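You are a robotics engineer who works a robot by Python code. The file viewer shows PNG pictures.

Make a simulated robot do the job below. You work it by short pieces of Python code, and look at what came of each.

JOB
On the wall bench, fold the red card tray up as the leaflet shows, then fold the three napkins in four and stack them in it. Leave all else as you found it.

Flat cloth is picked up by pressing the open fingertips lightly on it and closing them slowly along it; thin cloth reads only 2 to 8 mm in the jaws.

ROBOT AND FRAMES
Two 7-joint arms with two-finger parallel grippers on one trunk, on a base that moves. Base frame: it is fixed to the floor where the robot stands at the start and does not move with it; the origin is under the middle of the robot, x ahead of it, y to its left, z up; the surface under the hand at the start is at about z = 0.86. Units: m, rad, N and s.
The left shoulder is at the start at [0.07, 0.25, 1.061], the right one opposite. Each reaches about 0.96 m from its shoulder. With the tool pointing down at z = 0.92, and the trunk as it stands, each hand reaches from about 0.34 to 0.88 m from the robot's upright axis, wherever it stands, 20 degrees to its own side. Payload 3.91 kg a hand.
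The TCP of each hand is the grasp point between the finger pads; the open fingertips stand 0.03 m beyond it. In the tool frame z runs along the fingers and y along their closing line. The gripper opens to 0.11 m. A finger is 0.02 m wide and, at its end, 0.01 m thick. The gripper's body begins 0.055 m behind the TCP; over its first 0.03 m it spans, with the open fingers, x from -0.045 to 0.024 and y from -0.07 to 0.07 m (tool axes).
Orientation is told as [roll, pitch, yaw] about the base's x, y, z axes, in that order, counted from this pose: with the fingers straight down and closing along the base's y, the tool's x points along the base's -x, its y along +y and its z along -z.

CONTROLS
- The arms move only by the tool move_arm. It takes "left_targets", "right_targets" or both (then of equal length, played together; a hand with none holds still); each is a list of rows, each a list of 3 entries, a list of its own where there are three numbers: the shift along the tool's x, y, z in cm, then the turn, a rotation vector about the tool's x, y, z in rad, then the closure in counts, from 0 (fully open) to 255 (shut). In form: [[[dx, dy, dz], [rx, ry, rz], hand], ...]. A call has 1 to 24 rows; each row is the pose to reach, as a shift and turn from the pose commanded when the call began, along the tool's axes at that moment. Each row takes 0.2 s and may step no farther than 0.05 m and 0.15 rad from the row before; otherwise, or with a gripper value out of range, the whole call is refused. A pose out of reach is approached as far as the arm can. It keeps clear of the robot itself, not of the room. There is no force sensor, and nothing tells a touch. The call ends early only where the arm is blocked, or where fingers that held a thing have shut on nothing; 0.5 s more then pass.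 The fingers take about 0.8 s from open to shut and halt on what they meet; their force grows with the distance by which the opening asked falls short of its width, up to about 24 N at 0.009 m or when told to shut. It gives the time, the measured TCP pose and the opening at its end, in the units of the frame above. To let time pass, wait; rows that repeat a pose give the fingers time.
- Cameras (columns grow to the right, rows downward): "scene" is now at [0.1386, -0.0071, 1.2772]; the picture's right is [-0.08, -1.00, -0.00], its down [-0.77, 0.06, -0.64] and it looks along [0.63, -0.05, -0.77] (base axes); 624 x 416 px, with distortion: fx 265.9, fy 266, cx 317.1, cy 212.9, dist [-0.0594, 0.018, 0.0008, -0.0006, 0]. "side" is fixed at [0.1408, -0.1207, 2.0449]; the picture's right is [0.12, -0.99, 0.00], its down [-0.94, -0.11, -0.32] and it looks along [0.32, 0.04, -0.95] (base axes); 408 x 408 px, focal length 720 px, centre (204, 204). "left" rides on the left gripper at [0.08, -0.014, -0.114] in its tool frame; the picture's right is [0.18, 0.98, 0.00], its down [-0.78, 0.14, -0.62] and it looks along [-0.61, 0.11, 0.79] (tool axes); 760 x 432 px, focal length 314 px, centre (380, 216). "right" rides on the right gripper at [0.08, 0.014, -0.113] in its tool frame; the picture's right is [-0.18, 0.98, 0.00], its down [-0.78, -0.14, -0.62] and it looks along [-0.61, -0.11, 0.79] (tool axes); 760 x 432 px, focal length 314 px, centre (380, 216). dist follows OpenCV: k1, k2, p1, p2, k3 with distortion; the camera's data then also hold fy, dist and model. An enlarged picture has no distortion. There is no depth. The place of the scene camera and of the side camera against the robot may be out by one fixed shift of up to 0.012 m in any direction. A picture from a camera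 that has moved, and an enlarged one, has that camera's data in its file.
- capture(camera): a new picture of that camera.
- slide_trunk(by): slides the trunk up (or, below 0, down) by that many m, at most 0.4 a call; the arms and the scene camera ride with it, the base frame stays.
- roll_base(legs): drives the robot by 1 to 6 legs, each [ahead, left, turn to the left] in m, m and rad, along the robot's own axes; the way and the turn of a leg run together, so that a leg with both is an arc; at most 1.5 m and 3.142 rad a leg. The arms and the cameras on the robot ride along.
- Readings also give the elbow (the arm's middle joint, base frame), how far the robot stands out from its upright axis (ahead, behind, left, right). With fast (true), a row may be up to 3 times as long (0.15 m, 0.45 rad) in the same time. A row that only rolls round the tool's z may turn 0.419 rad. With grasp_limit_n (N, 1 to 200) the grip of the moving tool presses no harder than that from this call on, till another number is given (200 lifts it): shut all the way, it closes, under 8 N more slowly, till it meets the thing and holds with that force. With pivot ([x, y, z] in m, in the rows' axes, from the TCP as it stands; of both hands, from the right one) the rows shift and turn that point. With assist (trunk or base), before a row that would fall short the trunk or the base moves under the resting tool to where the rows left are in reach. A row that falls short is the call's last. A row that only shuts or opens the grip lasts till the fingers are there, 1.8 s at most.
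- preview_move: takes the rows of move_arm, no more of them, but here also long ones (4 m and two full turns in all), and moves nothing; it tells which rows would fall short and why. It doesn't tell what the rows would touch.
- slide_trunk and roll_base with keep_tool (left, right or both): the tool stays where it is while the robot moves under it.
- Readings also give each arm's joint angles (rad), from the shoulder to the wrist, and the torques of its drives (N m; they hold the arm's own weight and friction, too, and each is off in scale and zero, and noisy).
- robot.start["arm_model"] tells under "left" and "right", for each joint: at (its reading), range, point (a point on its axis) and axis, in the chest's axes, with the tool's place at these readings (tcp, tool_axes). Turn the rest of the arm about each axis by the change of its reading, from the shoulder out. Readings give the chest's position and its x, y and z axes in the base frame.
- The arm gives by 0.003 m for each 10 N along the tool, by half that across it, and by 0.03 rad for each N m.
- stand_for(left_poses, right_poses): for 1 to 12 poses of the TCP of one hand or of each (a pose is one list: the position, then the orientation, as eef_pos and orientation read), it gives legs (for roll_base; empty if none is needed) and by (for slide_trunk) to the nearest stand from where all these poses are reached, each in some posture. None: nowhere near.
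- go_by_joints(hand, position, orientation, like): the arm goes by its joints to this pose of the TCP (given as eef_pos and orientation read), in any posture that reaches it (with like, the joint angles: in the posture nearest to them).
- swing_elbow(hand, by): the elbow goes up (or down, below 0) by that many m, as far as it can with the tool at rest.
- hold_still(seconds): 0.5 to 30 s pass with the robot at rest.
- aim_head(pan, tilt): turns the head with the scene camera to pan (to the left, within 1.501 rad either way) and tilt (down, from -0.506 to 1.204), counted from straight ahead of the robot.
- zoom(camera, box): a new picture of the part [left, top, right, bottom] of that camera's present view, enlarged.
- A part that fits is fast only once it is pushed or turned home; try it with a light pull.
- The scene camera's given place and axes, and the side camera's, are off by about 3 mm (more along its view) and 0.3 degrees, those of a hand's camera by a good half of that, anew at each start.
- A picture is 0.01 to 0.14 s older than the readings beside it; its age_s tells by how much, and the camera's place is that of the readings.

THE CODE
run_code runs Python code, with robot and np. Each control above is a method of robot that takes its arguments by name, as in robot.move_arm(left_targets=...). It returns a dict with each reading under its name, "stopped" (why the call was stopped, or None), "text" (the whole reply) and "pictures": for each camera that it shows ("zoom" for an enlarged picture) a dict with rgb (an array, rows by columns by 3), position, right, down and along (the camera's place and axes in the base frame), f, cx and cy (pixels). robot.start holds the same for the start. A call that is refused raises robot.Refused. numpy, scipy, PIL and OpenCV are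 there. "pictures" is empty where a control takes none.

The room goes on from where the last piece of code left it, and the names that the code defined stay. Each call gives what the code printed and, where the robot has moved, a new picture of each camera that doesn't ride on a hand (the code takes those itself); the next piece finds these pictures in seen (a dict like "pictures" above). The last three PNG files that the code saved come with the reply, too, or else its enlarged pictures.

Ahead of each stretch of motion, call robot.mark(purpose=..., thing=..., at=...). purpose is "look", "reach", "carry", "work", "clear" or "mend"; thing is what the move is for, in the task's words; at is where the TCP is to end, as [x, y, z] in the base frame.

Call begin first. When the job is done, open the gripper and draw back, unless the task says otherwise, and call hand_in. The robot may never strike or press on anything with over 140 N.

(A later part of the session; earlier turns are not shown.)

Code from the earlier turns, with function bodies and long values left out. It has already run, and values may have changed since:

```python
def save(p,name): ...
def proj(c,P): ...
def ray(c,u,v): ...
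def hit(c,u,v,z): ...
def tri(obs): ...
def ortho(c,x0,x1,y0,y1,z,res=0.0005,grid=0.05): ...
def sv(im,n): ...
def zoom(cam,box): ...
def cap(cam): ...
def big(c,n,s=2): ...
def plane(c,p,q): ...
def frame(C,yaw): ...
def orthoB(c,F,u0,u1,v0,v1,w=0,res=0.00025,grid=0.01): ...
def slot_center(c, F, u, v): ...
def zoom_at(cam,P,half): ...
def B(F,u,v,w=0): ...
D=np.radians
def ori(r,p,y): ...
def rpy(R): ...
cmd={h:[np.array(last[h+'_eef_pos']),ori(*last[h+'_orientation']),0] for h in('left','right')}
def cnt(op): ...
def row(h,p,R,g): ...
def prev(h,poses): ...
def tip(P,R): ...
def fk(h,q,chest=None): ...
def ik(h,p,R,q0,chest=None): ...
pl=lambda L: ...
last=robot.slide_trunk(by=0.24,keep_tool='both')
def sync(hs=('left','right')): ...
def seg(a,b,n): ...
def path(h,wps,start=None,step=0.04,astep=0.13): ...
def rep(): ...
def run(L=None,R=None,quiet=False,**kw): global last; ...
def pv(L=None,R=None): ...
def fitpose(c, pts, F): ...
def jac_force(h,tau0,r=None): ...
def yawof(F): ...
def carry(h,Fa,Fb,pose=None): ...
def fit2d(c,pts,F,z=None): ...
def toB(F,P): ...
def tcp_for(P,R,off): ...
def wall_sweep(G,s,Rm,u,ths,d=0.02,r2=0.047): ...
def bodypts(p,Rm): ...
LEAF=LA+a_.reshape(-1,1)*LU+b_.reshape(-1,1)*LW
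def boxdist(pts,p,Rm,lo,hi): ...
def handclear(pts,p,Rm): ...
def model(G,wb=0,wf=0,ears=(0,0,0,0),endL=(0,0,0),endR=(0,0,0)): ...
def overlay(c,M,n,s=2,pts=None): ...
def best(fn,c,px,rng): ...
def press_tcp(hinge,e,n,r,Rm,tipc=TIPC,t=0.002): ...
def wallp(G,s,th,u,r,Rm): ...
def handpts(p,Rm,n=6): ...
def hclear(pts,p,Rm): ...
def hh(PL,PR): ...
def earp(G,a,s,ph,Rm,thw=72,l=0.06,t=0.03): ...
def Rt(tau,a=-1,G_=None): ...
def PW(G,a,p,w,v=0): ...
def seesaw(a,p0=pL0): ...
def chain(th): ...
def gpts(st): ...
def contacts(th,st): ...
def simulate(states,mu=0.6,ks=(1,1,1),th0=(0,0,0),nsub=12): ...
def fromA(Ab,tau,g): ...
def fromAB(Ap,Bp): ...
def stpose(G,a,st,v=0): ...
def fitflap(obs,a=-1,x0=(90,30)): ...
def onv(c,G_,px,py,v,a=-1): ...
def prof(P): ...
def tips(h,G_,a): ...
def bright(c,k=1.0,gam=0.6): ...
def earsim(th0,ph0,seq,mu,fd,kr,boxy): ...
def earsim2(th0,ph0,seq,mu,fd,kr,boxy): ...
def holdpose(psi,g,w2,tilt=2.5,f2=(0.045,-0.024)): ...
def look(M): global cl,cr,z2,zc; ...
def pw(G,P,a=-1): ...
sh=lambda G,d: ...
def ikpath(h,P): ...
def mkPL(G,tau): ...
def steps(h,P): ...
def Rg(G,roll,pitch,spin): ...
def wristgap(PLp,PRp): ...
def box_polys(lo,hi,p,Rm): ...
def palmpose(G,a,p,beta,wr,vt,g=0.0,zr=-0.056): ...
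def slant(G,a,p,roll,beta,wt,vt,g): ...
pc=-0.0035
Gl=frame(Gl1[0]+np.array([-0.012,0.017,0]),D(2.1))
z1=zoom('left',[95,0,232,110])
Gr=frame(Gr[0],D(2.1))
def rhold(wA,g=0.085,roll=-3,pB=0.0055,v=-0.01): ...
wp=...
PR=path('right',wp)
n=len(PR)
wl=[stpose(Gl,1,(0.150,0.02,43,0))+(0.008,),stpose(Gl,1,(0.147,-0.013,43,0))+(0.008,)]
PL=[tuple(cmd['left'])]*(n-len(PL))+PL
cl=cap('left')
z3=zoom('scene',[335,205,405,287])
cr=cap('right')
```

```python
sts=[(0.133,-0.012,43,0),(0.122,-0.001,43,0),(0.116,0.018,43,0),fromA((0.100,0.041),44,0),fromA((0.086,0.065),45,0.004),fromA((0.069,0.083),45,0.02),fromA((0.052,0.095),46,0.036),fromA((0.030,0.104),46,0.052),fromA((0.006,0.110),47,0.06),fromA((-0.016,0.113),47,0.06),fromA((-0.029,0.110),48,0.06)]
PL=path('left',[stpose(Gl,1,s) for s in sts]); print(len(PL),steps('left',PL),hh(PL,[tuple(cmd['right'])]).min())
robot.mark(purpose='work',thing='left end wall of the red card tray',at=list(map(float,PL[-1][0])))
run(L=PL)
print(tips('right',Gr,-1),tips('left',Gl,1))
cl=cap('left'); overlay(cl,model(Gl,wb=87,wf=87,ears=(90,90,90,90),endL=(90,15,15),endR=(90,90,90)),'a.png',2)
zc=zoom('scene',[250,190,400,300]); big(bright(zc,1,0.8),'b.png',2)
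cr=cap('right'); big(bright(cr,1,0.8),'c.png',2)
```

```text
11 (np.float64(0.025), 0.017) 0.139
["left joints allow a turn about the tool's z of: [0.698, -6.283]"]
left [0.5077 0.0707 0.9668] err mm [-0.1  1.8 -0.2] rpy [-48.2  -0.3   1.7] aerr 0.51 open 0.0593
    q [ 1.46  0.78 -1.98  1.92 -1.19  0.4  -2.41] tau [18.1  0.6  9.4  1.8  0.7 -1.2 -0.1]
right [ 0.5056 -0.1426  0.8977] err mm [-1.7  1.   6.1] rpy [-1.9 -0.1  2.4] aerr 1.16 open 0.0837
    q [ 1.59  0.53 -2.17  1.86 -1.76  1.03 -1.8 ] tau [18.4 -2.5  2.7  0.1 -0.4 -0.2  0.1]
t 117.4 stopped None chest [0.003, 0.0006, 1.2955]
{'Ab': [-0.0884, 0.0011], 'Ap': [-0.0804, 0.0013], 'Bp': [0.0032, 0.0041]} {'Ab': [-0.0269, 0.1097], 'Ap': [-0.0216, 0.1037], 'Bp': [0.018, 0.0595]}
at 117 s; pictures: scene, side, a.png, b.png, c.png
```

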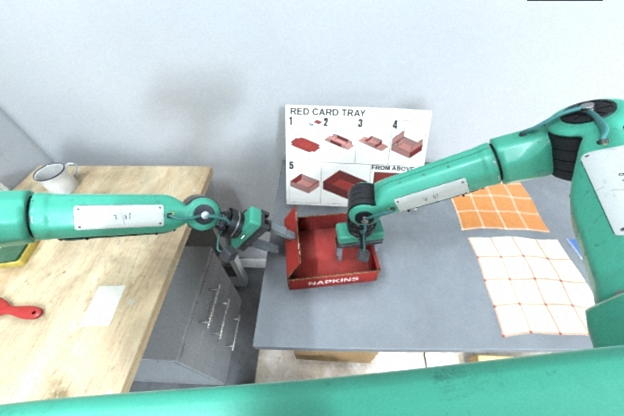

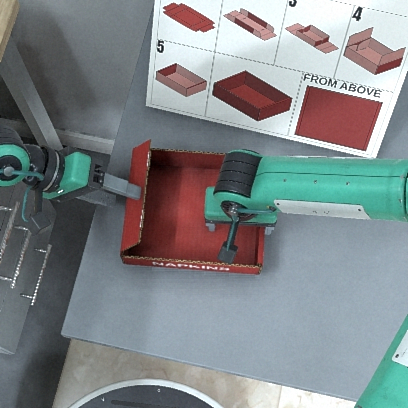

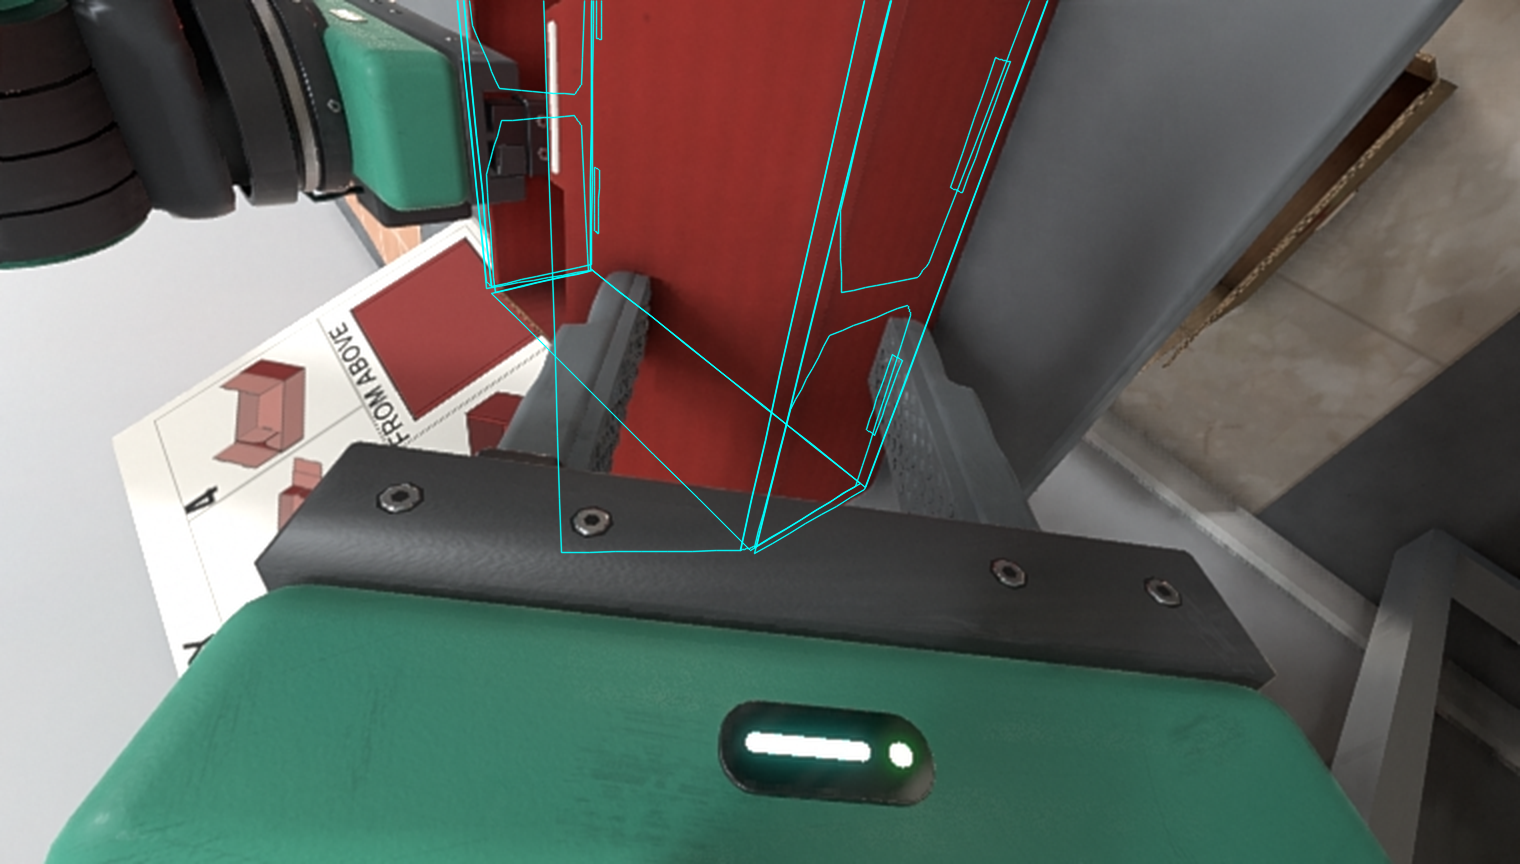

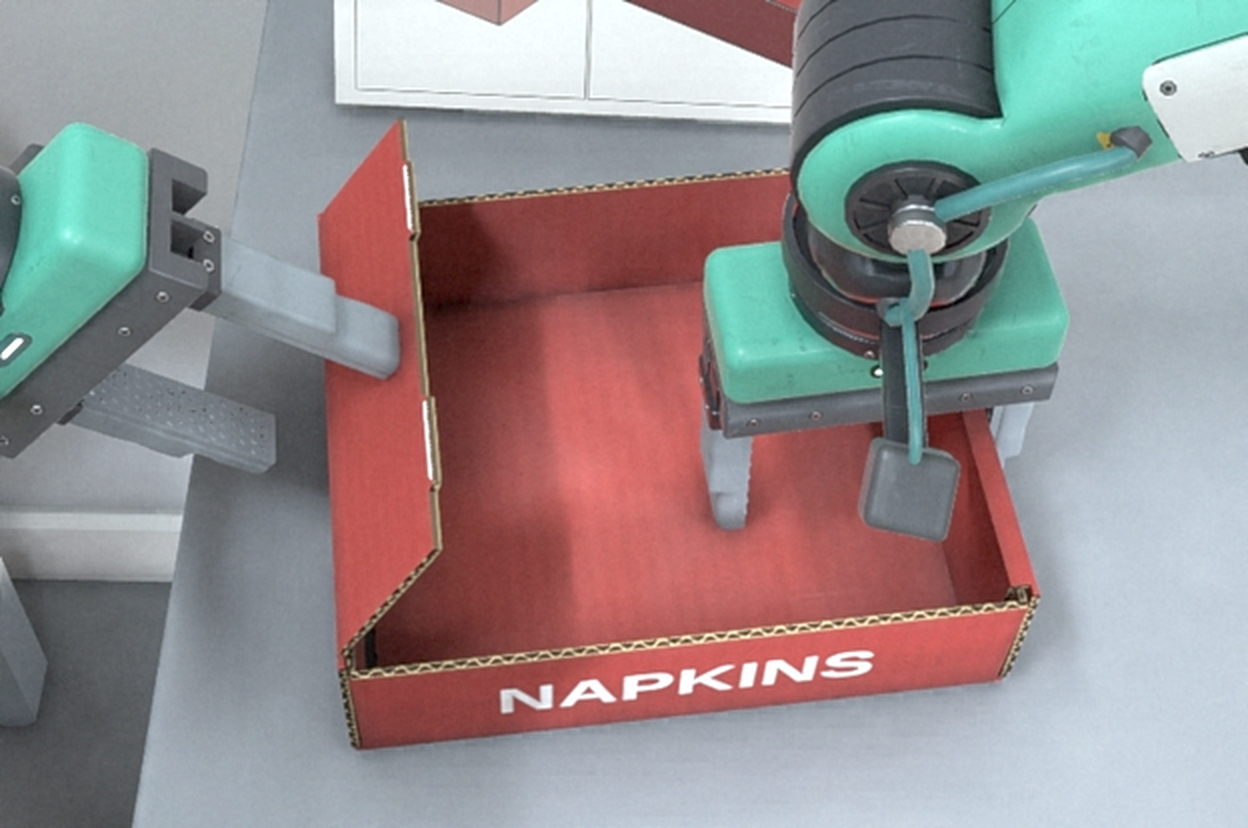

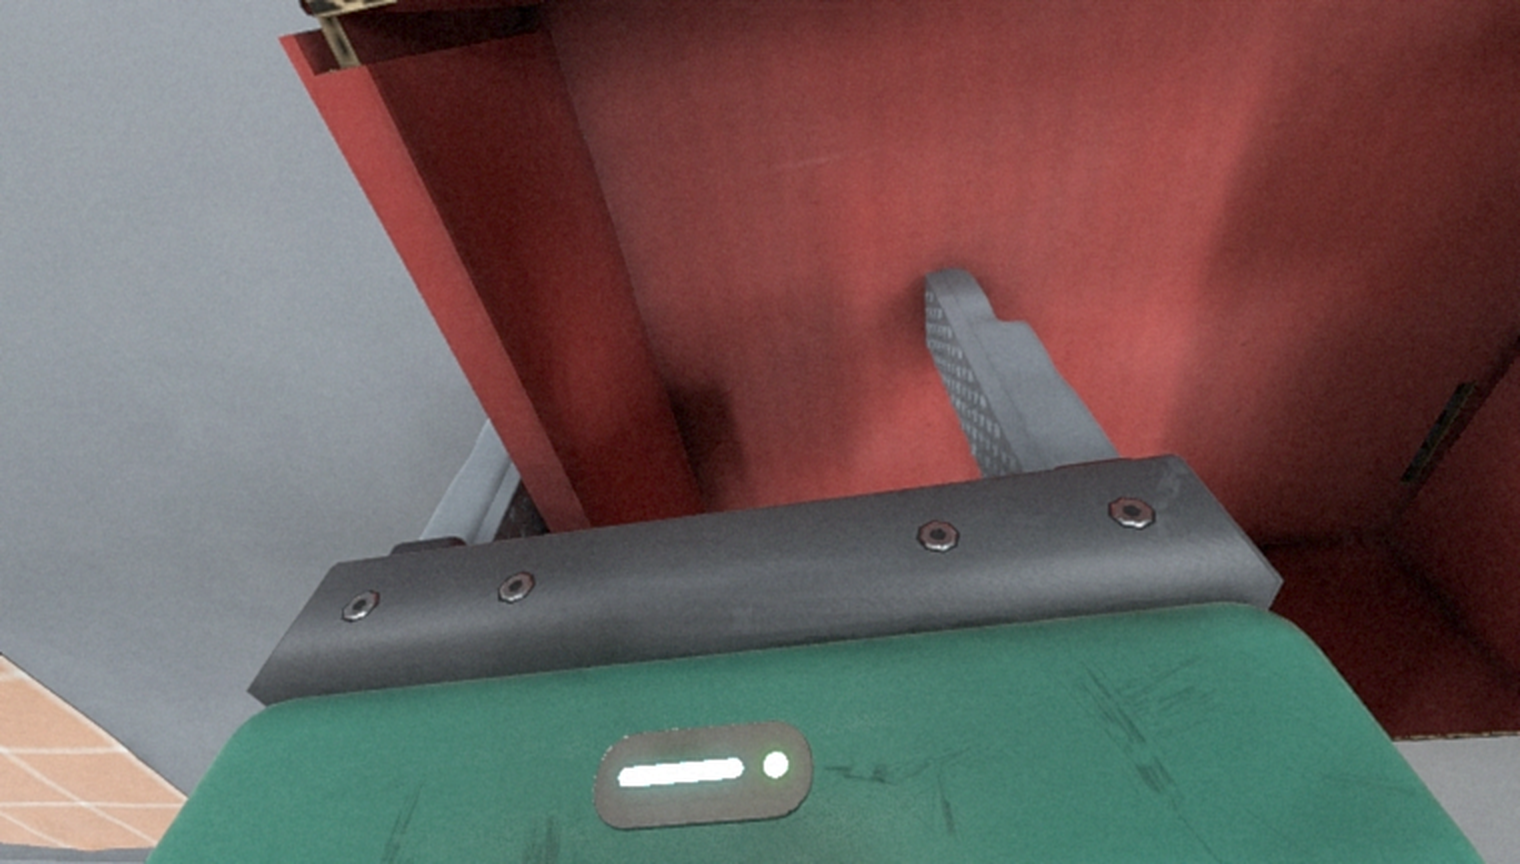

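```python
AB=[((-0.034,0.098),(0.008,0.05)),((-0.041,0.088),(0.006,0.046)),((-0.045,0.078),(0.005,0.043)),((-0.047,0.070),(0.004,0.041)),((-0.048,0.062),(0.0035,0.038)),((-0.048,0.054),(0.0035,0.035)),((-0.047,0.045),(0.0035,0.031))]
PL=path('left',[stpose(Gl,1,fromAB(*ab)) for ab in AB],astep=0.145); print(len(PL),steps('left',PL),hh(PL,[tuple(cmd['right'])]).min())
robot.mark(purpose='work',thing='left inner wall of the red card tray',at=list(map(float,PL[-1][0])))
run(L=PL)
print(tips('right',Gr,-1),tips('left',Gl,1))
cl=cap('left'); overlay(cl,model(Gl,wb=87,wf=87,ears=(90,90,90,90),endL=(90,55,55),endR=(90,90,90)),'a.png',2)
zc=zoom('scene',[250,190,400,300]); big(bright(zc,1,0.8),'b.png',2)
cr=cap('right'); big(bright(cr,1,0.7),'c.png',2)
```

```text
7 (np.float64(0.012), 0.123) 0.051
["left joints allow a turn about the tool's z of: [1.222, -4.712]"]
left [0.5083 0.0356 0.9328] err mm [-0.7 -0.8  0.7] rpy [-15.9  -0.3   2. ] aerr 0.48 open 0.052
    q [ 1.69  0.38 -2.22  1.85 -1.6   0.68 -1.68] tau [19.8  1.9  7.2 -0.4  0.3  0.  -0.2]
right [ 0.5056 -0.1429  0.8975] err mm [-1.7  0.7  5.9] rpy [-1.7 -0.1  2.4] aerr 1.32 open 0.0844
    q [ 1.58  0.53 -2.17  1.86 -1.76  1.03 -1.8 ] tau [18.7 -0.9  2.   0.1 -0.4  0.2  0.1]
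t 119.7 stopped None chest [0.0033, -0.0008, 1.2974]
{'Ab': [-0.0886, 0.001], 'Ap': [-0.0806, 0.0012], 'Bp': [0.0038, 0.0038]} {'Ab': [-0.0555, 0.048], 'Ap': [-0.0478, 0.0459], 'Bp': [0.0023, 0.0316]}
at 120 s; pictures: scene, side, a.png, b.png, c.png
```

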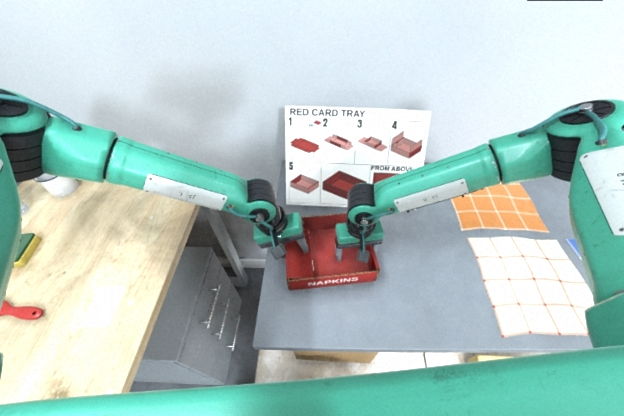

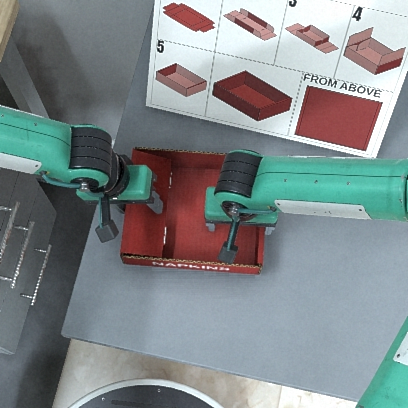

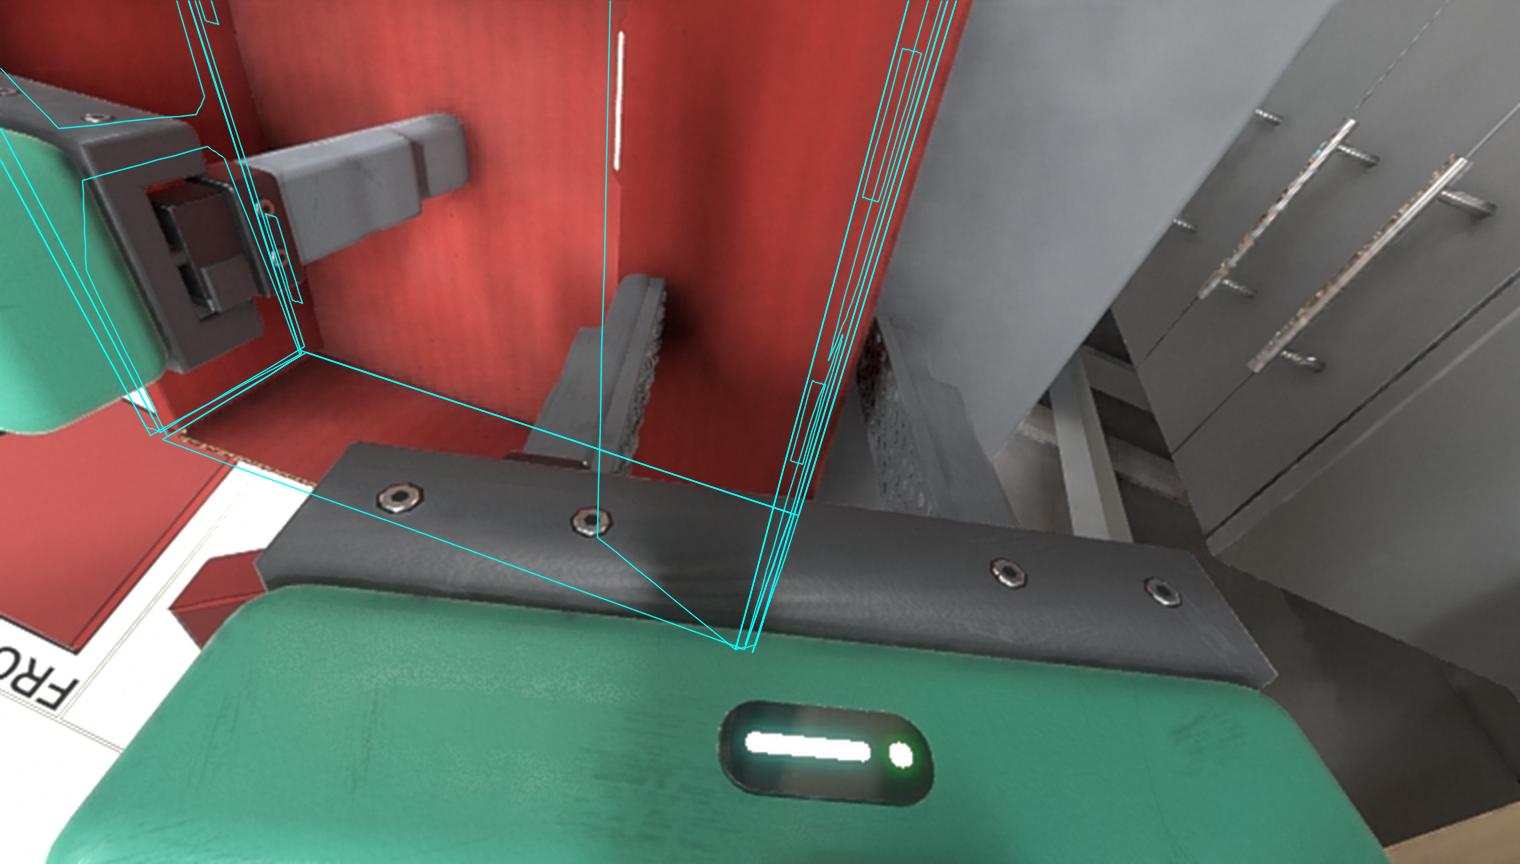

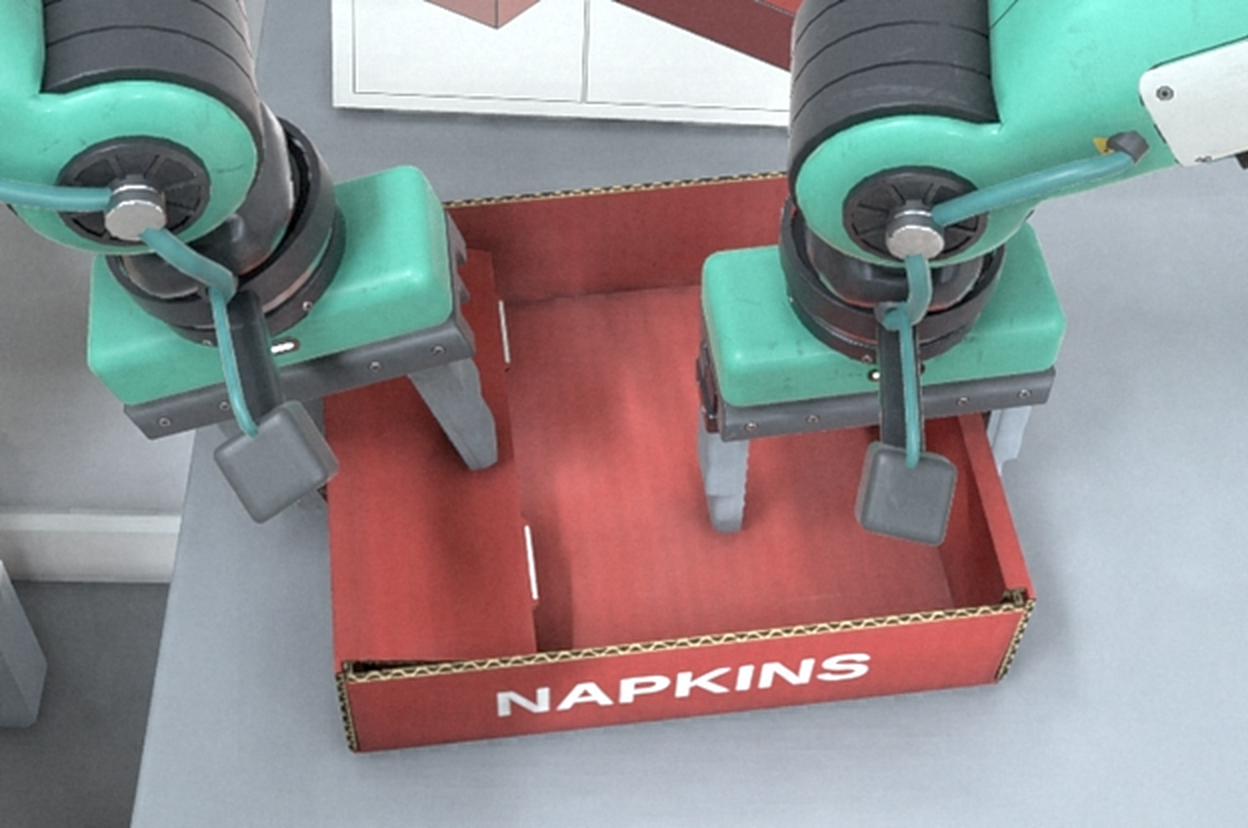

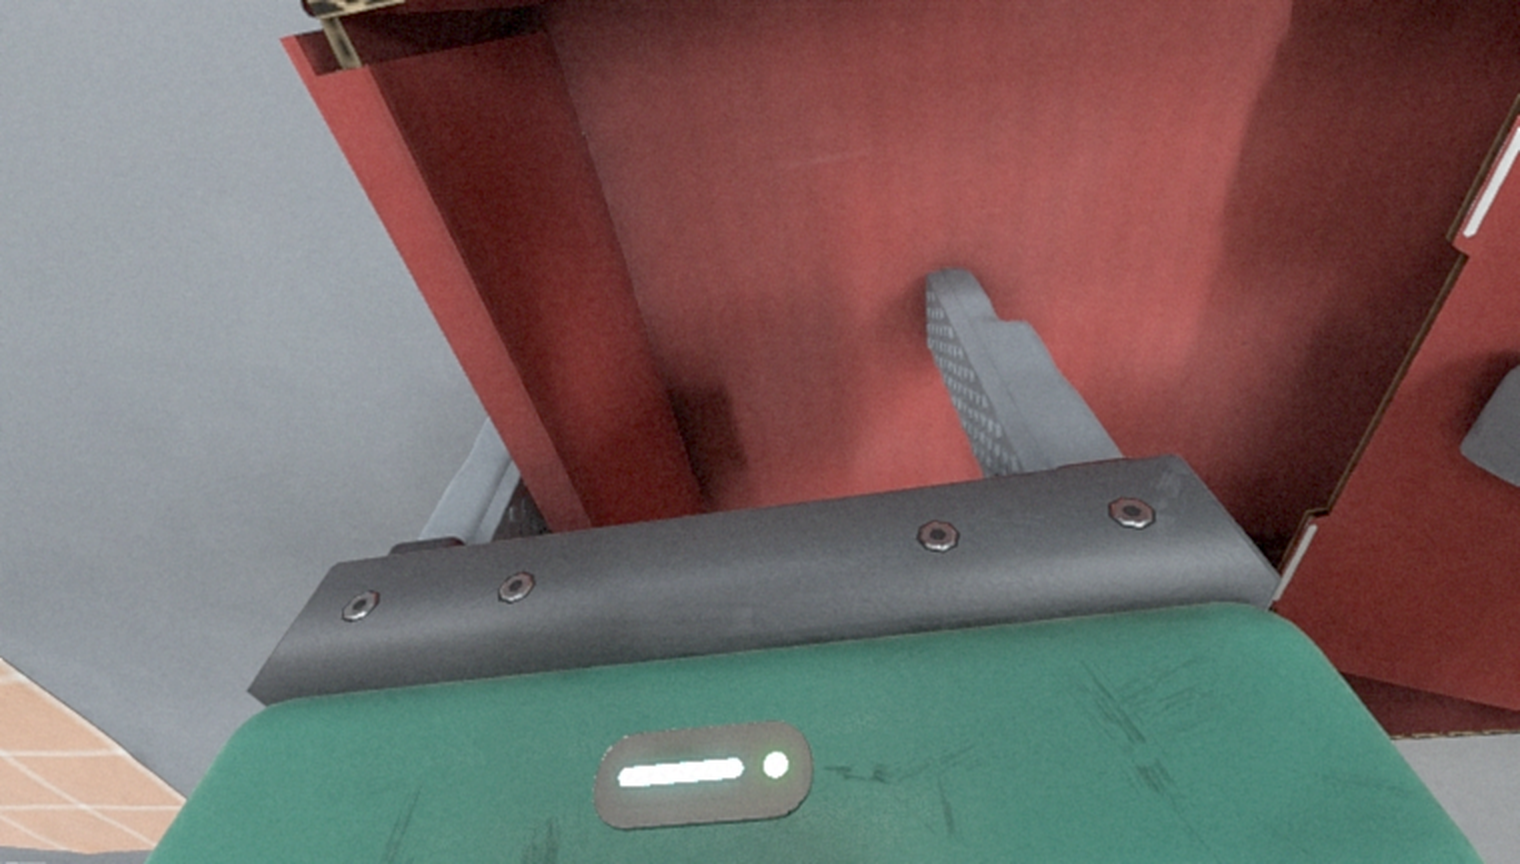

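```python
def slAB(G,a,st,beta,v):
    p,w,tau,g=st; return slant(G,a,p,-a*tau,beta,w+0.01*np.sin(D(abs(beta))),v,g)
wl=[slAB(Gl,1,fromAB((-0.045,0.036),(0.003,0.026)),6,-0.007),slAB(Gl,1,fromAB((-0.041,0.027),(0.003,0.020)),12,-0.014),
    slAB(Gl,1,fromAB((-0.036,0.019),(0.003,0.015)),18,-0.021),slAB(Gl,1,fromAB((-0.030,0.013),(0.003,0.011)),24,-0.028),
    slAB(Gl,1,fromAB((-0.025,0.009),(0.003,0.009)),28,-0.033),slAB(Gl,1,(-0.008,0.009,0,0),28,-0.033),slAB(Gl,1,(-0.005,0.010,0,0),28,-0.033),slAB(Gl,1,(-0.0035,0.0105,0,0),28,-0.033)]
PL=path('left',wl,astep=0.145); print(len(PL),steps('left',PL),hh(PL,[tuple(cmd['right'])]).min(),min(handclear(LEAF,p,Rm) for p,Rm,g in PL))
robot.mark(purpose='work',thing='left inner wall of the red card tray',at=list(map(float,PL[-1][0])))
run(L=PL)
print(tips('right',Gr,-1),tips('left',Gl,1))
cl=cap('left'); big(bright(cl,1,0.8),'a.png',2)
zc=zoom('scene',[265,205,345,300]); big(bright(zc,1,0.8),'b.png',2)
cr=cap('right'); big(bright(cr,1,0.7),'c.png',2)
```

```text
8 (np.float64(0.008), 0.123) 0.037 0.1563059760768512
["left joints allow a turn about the tool's z of: [0.873, -5.411]"]
left [0.4923 0.043  0.9096] err mm [ 2.6 -3.   2.7] rpy [-1.9 27.3  1.4] aerr 1.83 open 0.0184
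    q [ 1.55  0.28 -2.13  1.52 -1.06  1.17 -2.1 ] tau [17.9  2.2  1.7  1.9  0.3  1.8  0. ]
right [ 0.5047 -0.1426  0.8974] err mm [-2.6  1.   5.8] rpy [-1.6  0.   2.7] aerr 1.52 open 0.0846
    q [ 1.58  0.53 -2.17  1.86 -1.76  1.03 -1.8 ] tau [19.5 -0.1  2.  -1.4 -0.6  0.3  0.2]
t 121.8 stopped None chest [0.0036, -0.0012, 1.2974]
{'Ab': [-0.0891, 0.001], 'Ap': [-0.0811, 0.0012], 'Bp': [0.0035, 0.0036]} {'Ab': [-0.0246, 0.0183], 'Ap': [-0.0166, 0.018], 'Bp': [0.0018, 0.0175]}
at 123 s; pictures: scene, side, a.png, b.png, c.png
```

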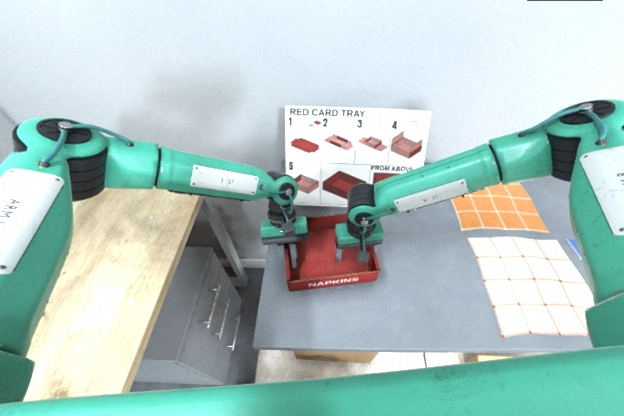

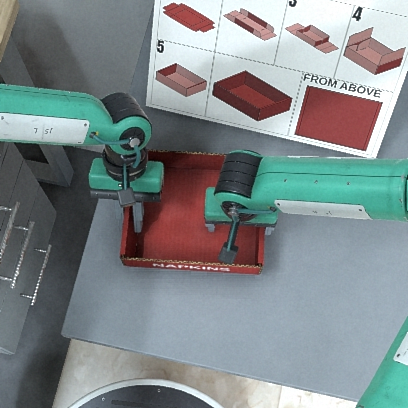

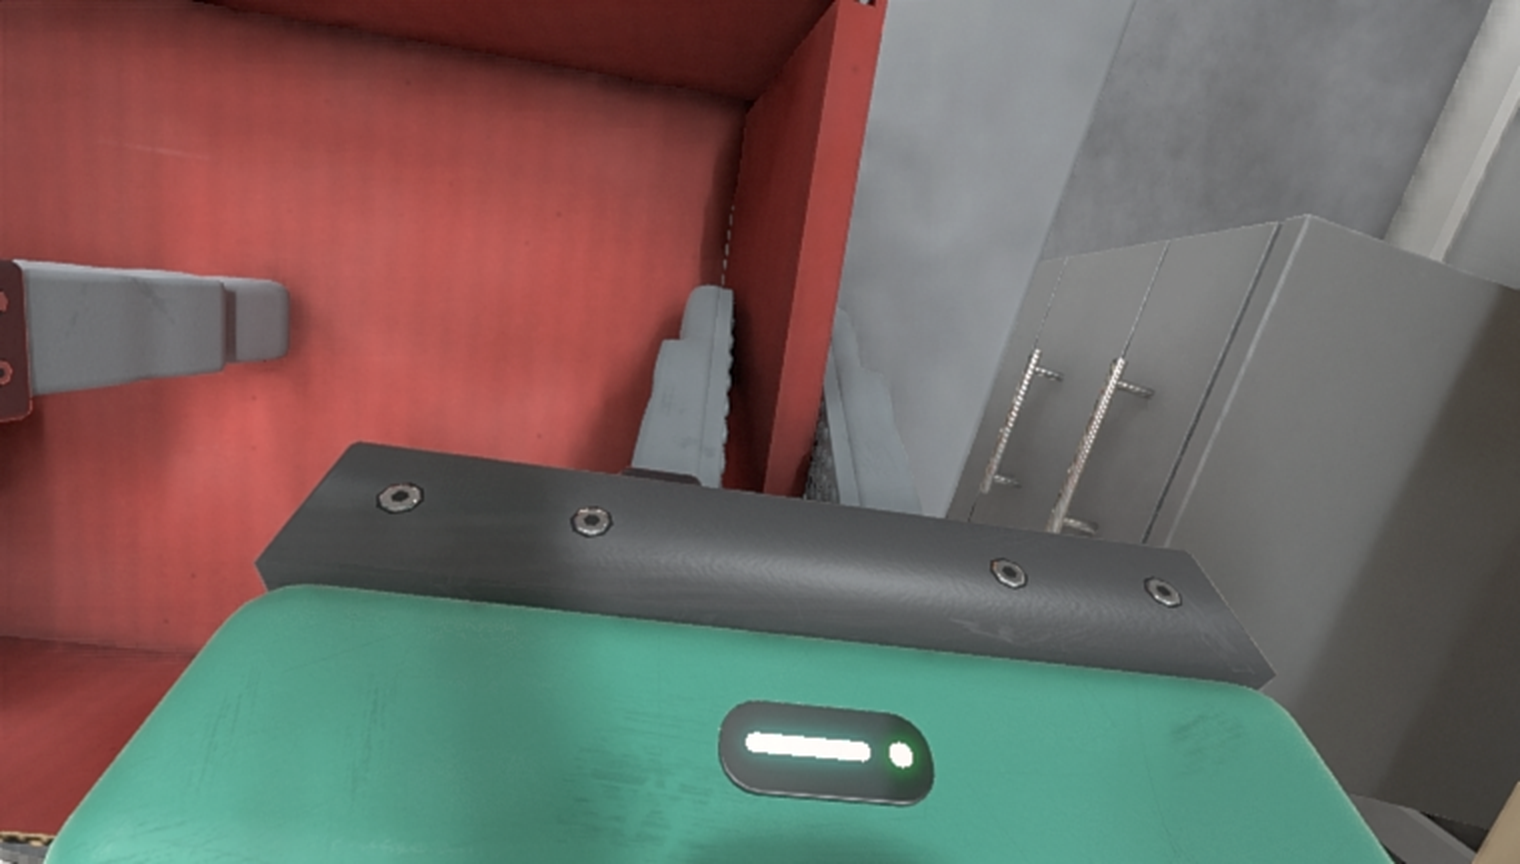

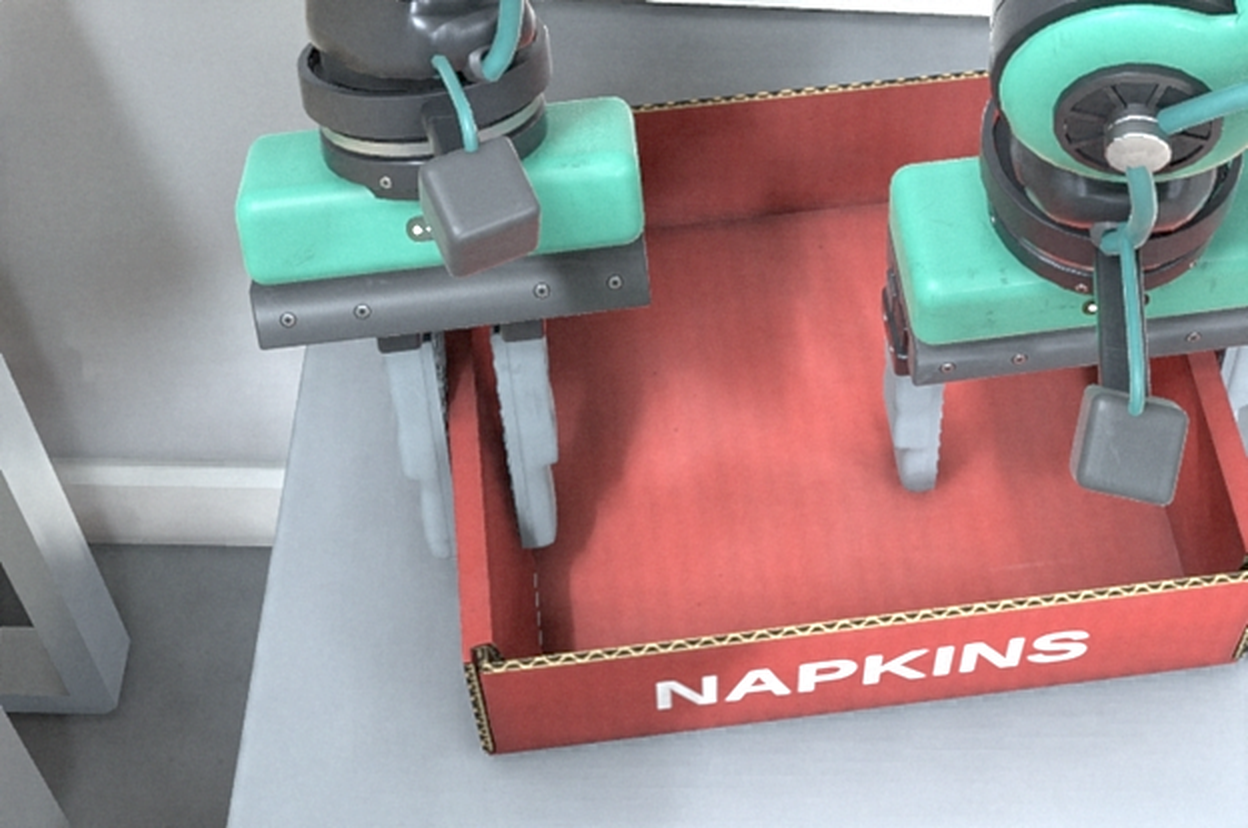

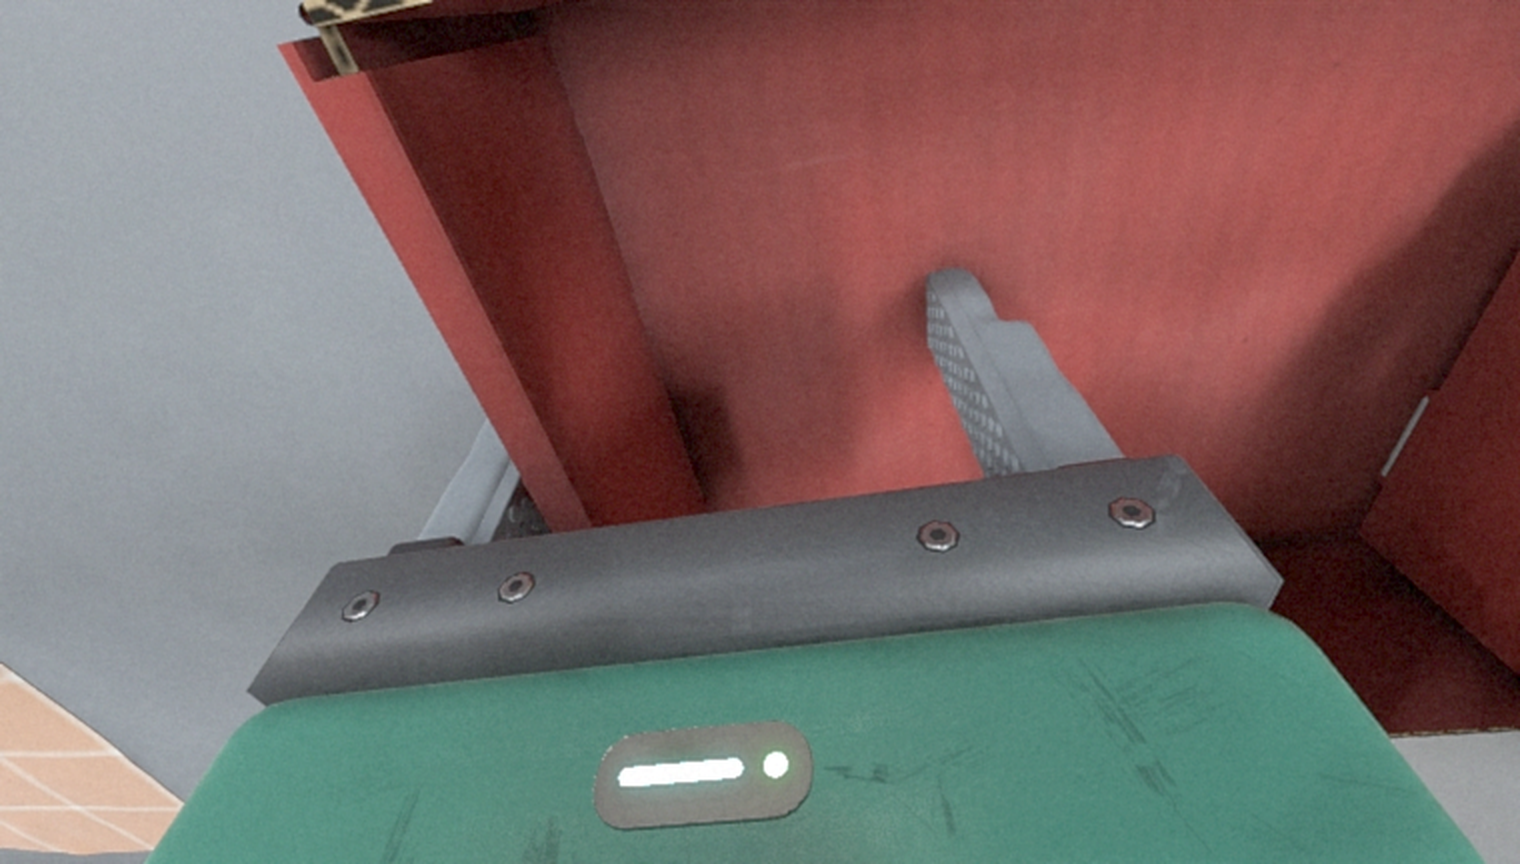

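```python
wl=[slAB(Gl,1,(-0.0025,0.0135,0,0),28,-0.032),slAB(Gl,1,(-0.002,0.0165,0,0),28,-0.031)]
PL=path('left',wl)
robot.mark(purpose='work',thing='left inner wall of the red card tray',at=list(map(float,PL[-1][0])))
run(L=PL)
print(tips('right',Gr,-1),tips('left',Gl,1))
cl=cap('left'); big(bright(cl,1,0.8),'a.png',2)
zc=zoom('scene',[265,205,345,300]); big(bright(zc,1,0.8),'b.png',2)
z4=zoom('right',[660,150,760,290]); big(bright(z4,1,0.6),'c.png',2)
```

```text
["left joints allow a turn about the tool's z of: [0.873, -5.411]"]
left [0.4918 0.0474 0.9102] err mm [ 0.2 -0.1 -2.7] rpy [-0.2 27.7  2.2] aerr 0.41 open 0.009
    q [ 1.55  0.27 -2.13  1.52 -1.06  1.19 -2.08] tau [26.   1.7  8.7  0.7  1.1  1.2 -0.4]
right [ 0.5048 -0.1423  0.8974] err mm [-2.5  1.3  5.8] rpy [-1.6  0.1  2.7] aerr 1.52 open 0.0846
    q [ 1.58  0.53 -2.17  1.86 -1.76  1.03 -1.8 ] tau [20.5  0.8  2.2 -1.5 -0.8  0.3  0.3]
t 123.9 stopped None chest [0.0042, -0.0007, 1.2972]
{'Ab': [-0.0894, 0.001], 'Ap': [-0.0814, 0.0012], 'Bp': [0.0032, 0.0036]} {'Ab': [-0.0148, 0.0185], 'Ap': [-0.0068, 0.0185], 'Bp': [0.0022, 0.0184]}
at 124 s; pictures: scene, side, a.png, b.png, c.png
```

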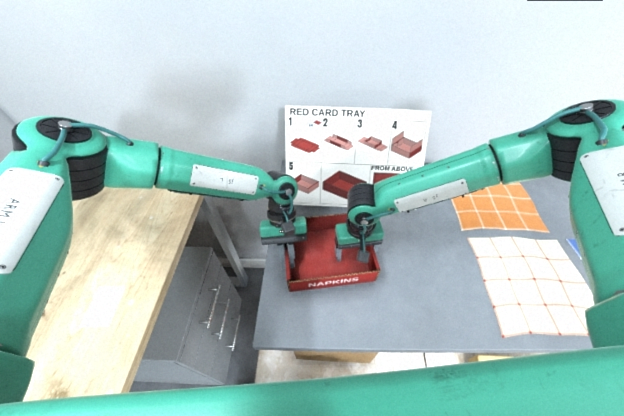

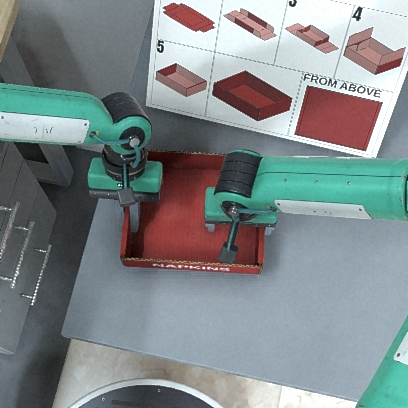

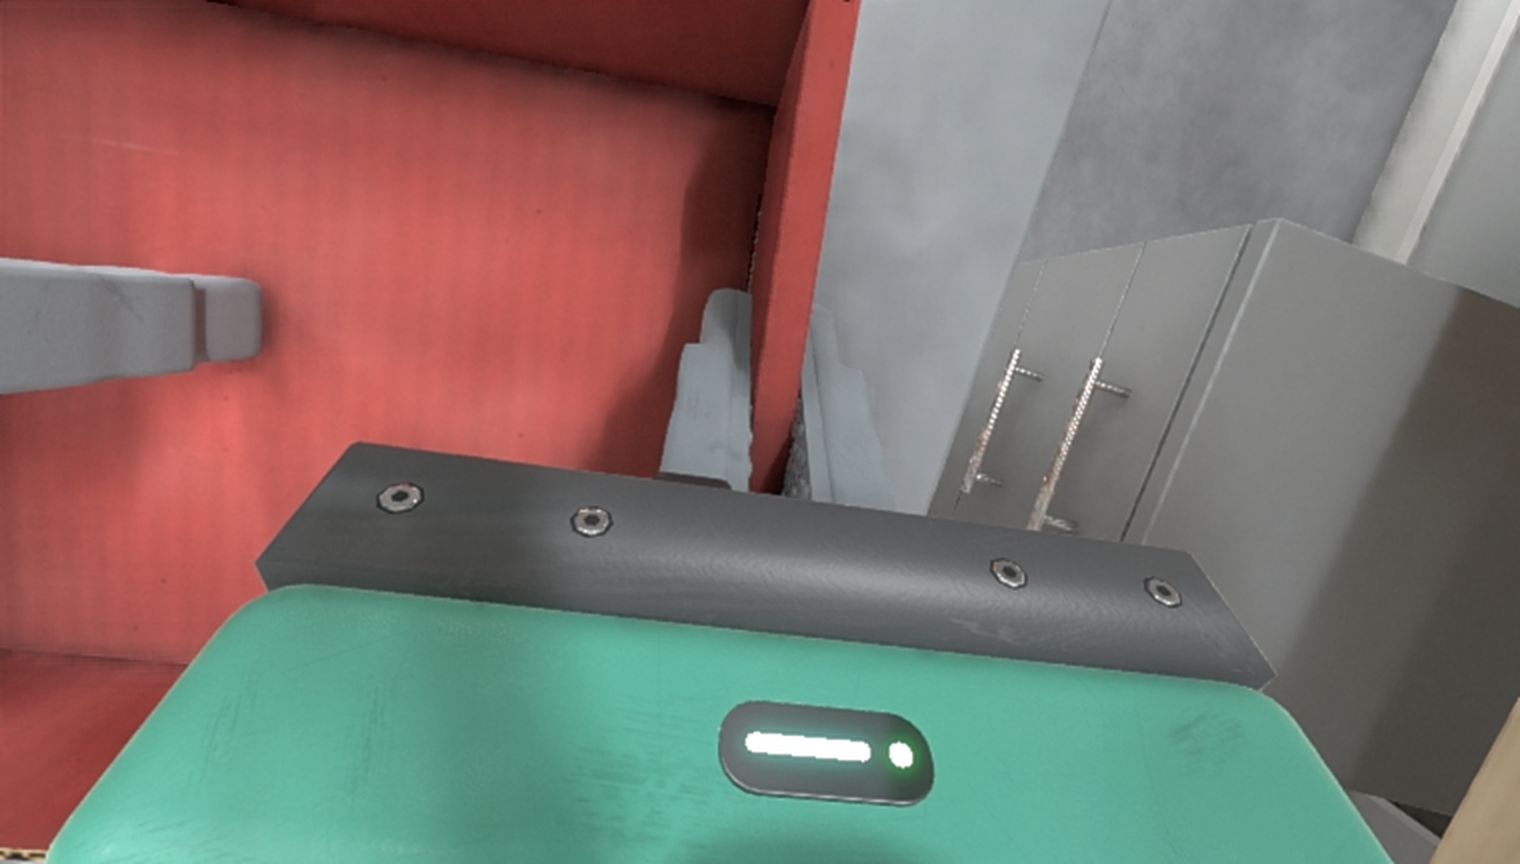

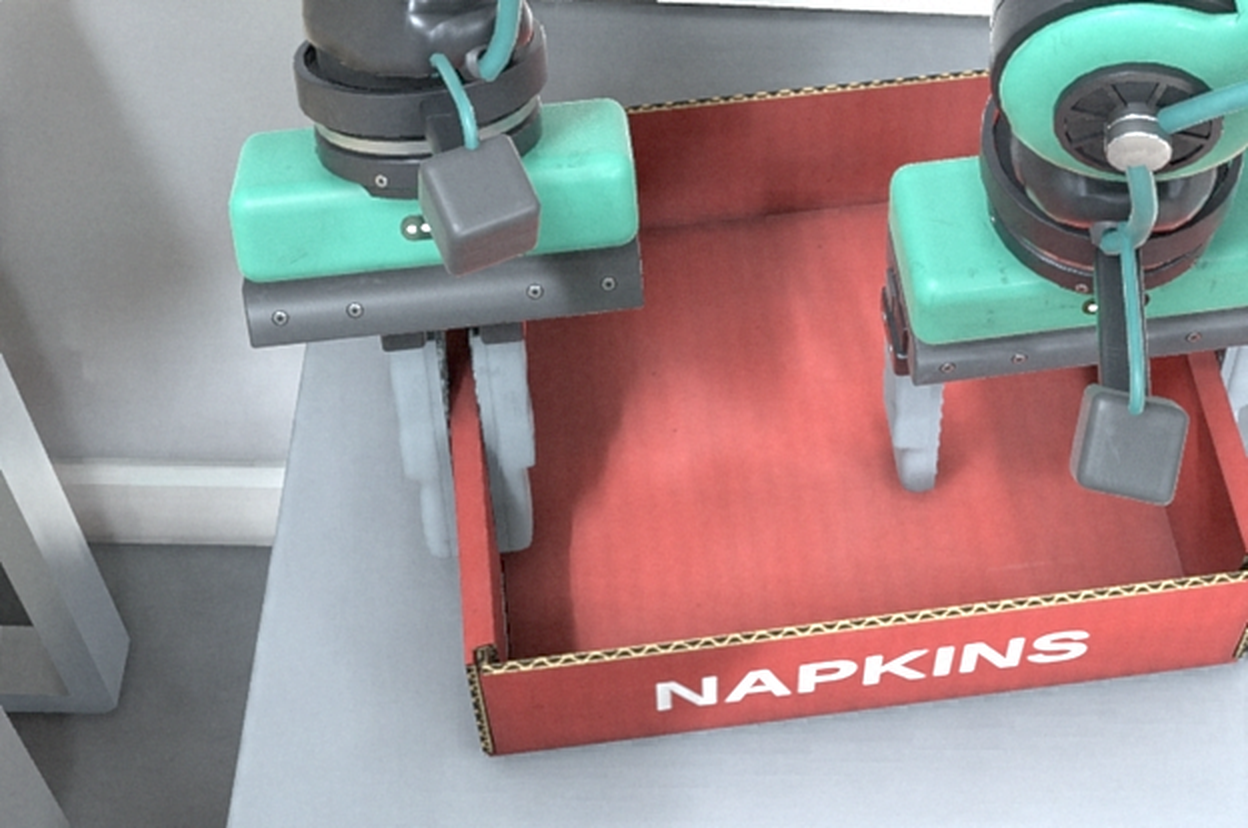

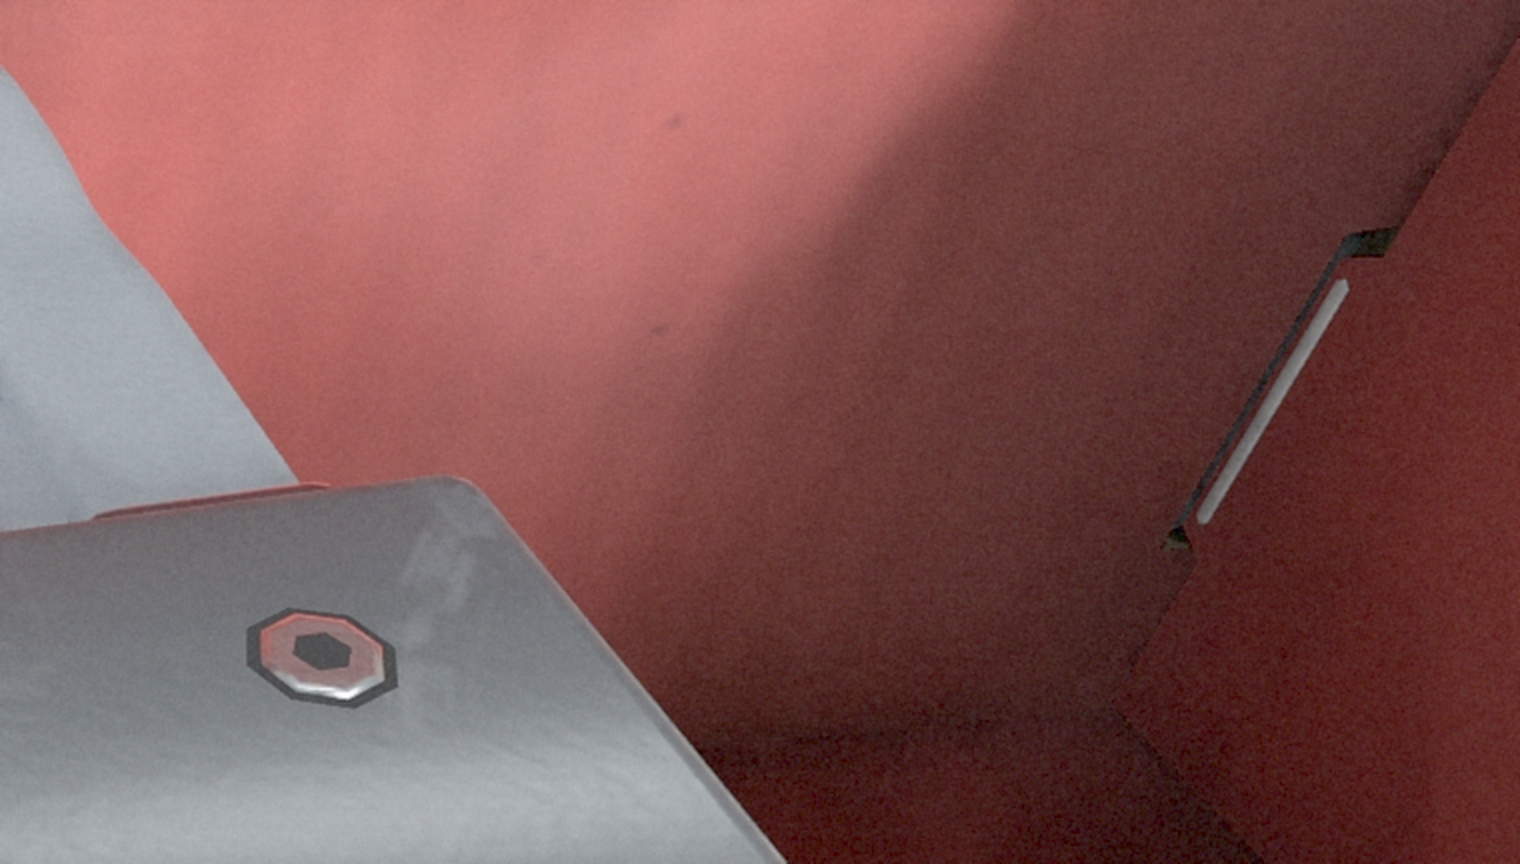

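```python
pm=np.array(last['left_eef_pos'])
wl=[(pm+np.array([0,0,-0.001]),Rg(Gl,0,33,0),255),(pm+np.array([0,0,-0.005]),Rg(Gl,0,37.5,0),255),(pm+np.array([0,0,-0.0105]),Rg(Gl,0,40,0),255)]
PL=path('left',wl); print(len(PL),min(handclear(LEAF,p,Rm) for p,Rm,g in PL))
robot.mark(purpose='work',thing='left end wall of the red card tray (tabs into slots)',at=list(map(float,PL[-1][0])))
run(L=PL)
print(tips('right',Gr,-1),tips('left',Gl,1))
zc=zoom('scene',[265,205,345,300]); big(bright(zc,1,0.8),'b.png',2)
z4=zoom('right',[660,150,760,290]); big(bright(z4,1,0.6),'c.png',2)
```

```text
3 0.10856477771467661
["left joints allow a turn about the tool's z of: [0.873, -5.411]"]
left [0.4915 0.0464 0.9088] err mm [-0.3 -1.   9.1] rpy [ 0.2 37.4  2.5] aerr 2.61 open 0.0094
    q [ 1.49  0.24 -2.11  1.38 -0.92  1.34 -2.2 ] tau [14.4 -0.8  2.6 -1.8 -0.6 -1.9 -0.5]
right [ 0.5045 -0.142   0.8977] err mm [-2.8  1.6  6.1] rpy [-1.9 -0.3  2.5] aerr 1.22 open 0.0844
    q [ 1.58  0.53 -2.17  1.86 -1.76  1.03 -1.8 ] tau [18.5 -1.1  2.2  0.3  0.1  0.3  0.1]
t 124.8 stopped None chest [0.0003, 0.0, 1.2963]
{'Ab': [-0.0894, 0.0011], 'Ap': [-0.0814, 0.0013], 'Bp': [0.0029, 0.0041]} {'Ab': [-0.0159, 0.0197], 'Ap': [-0.0079, 0.0198], 'Bp': [0.0015, 0.0198]}
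at 125 s; pictures: scene, side, b.png, c.png
```

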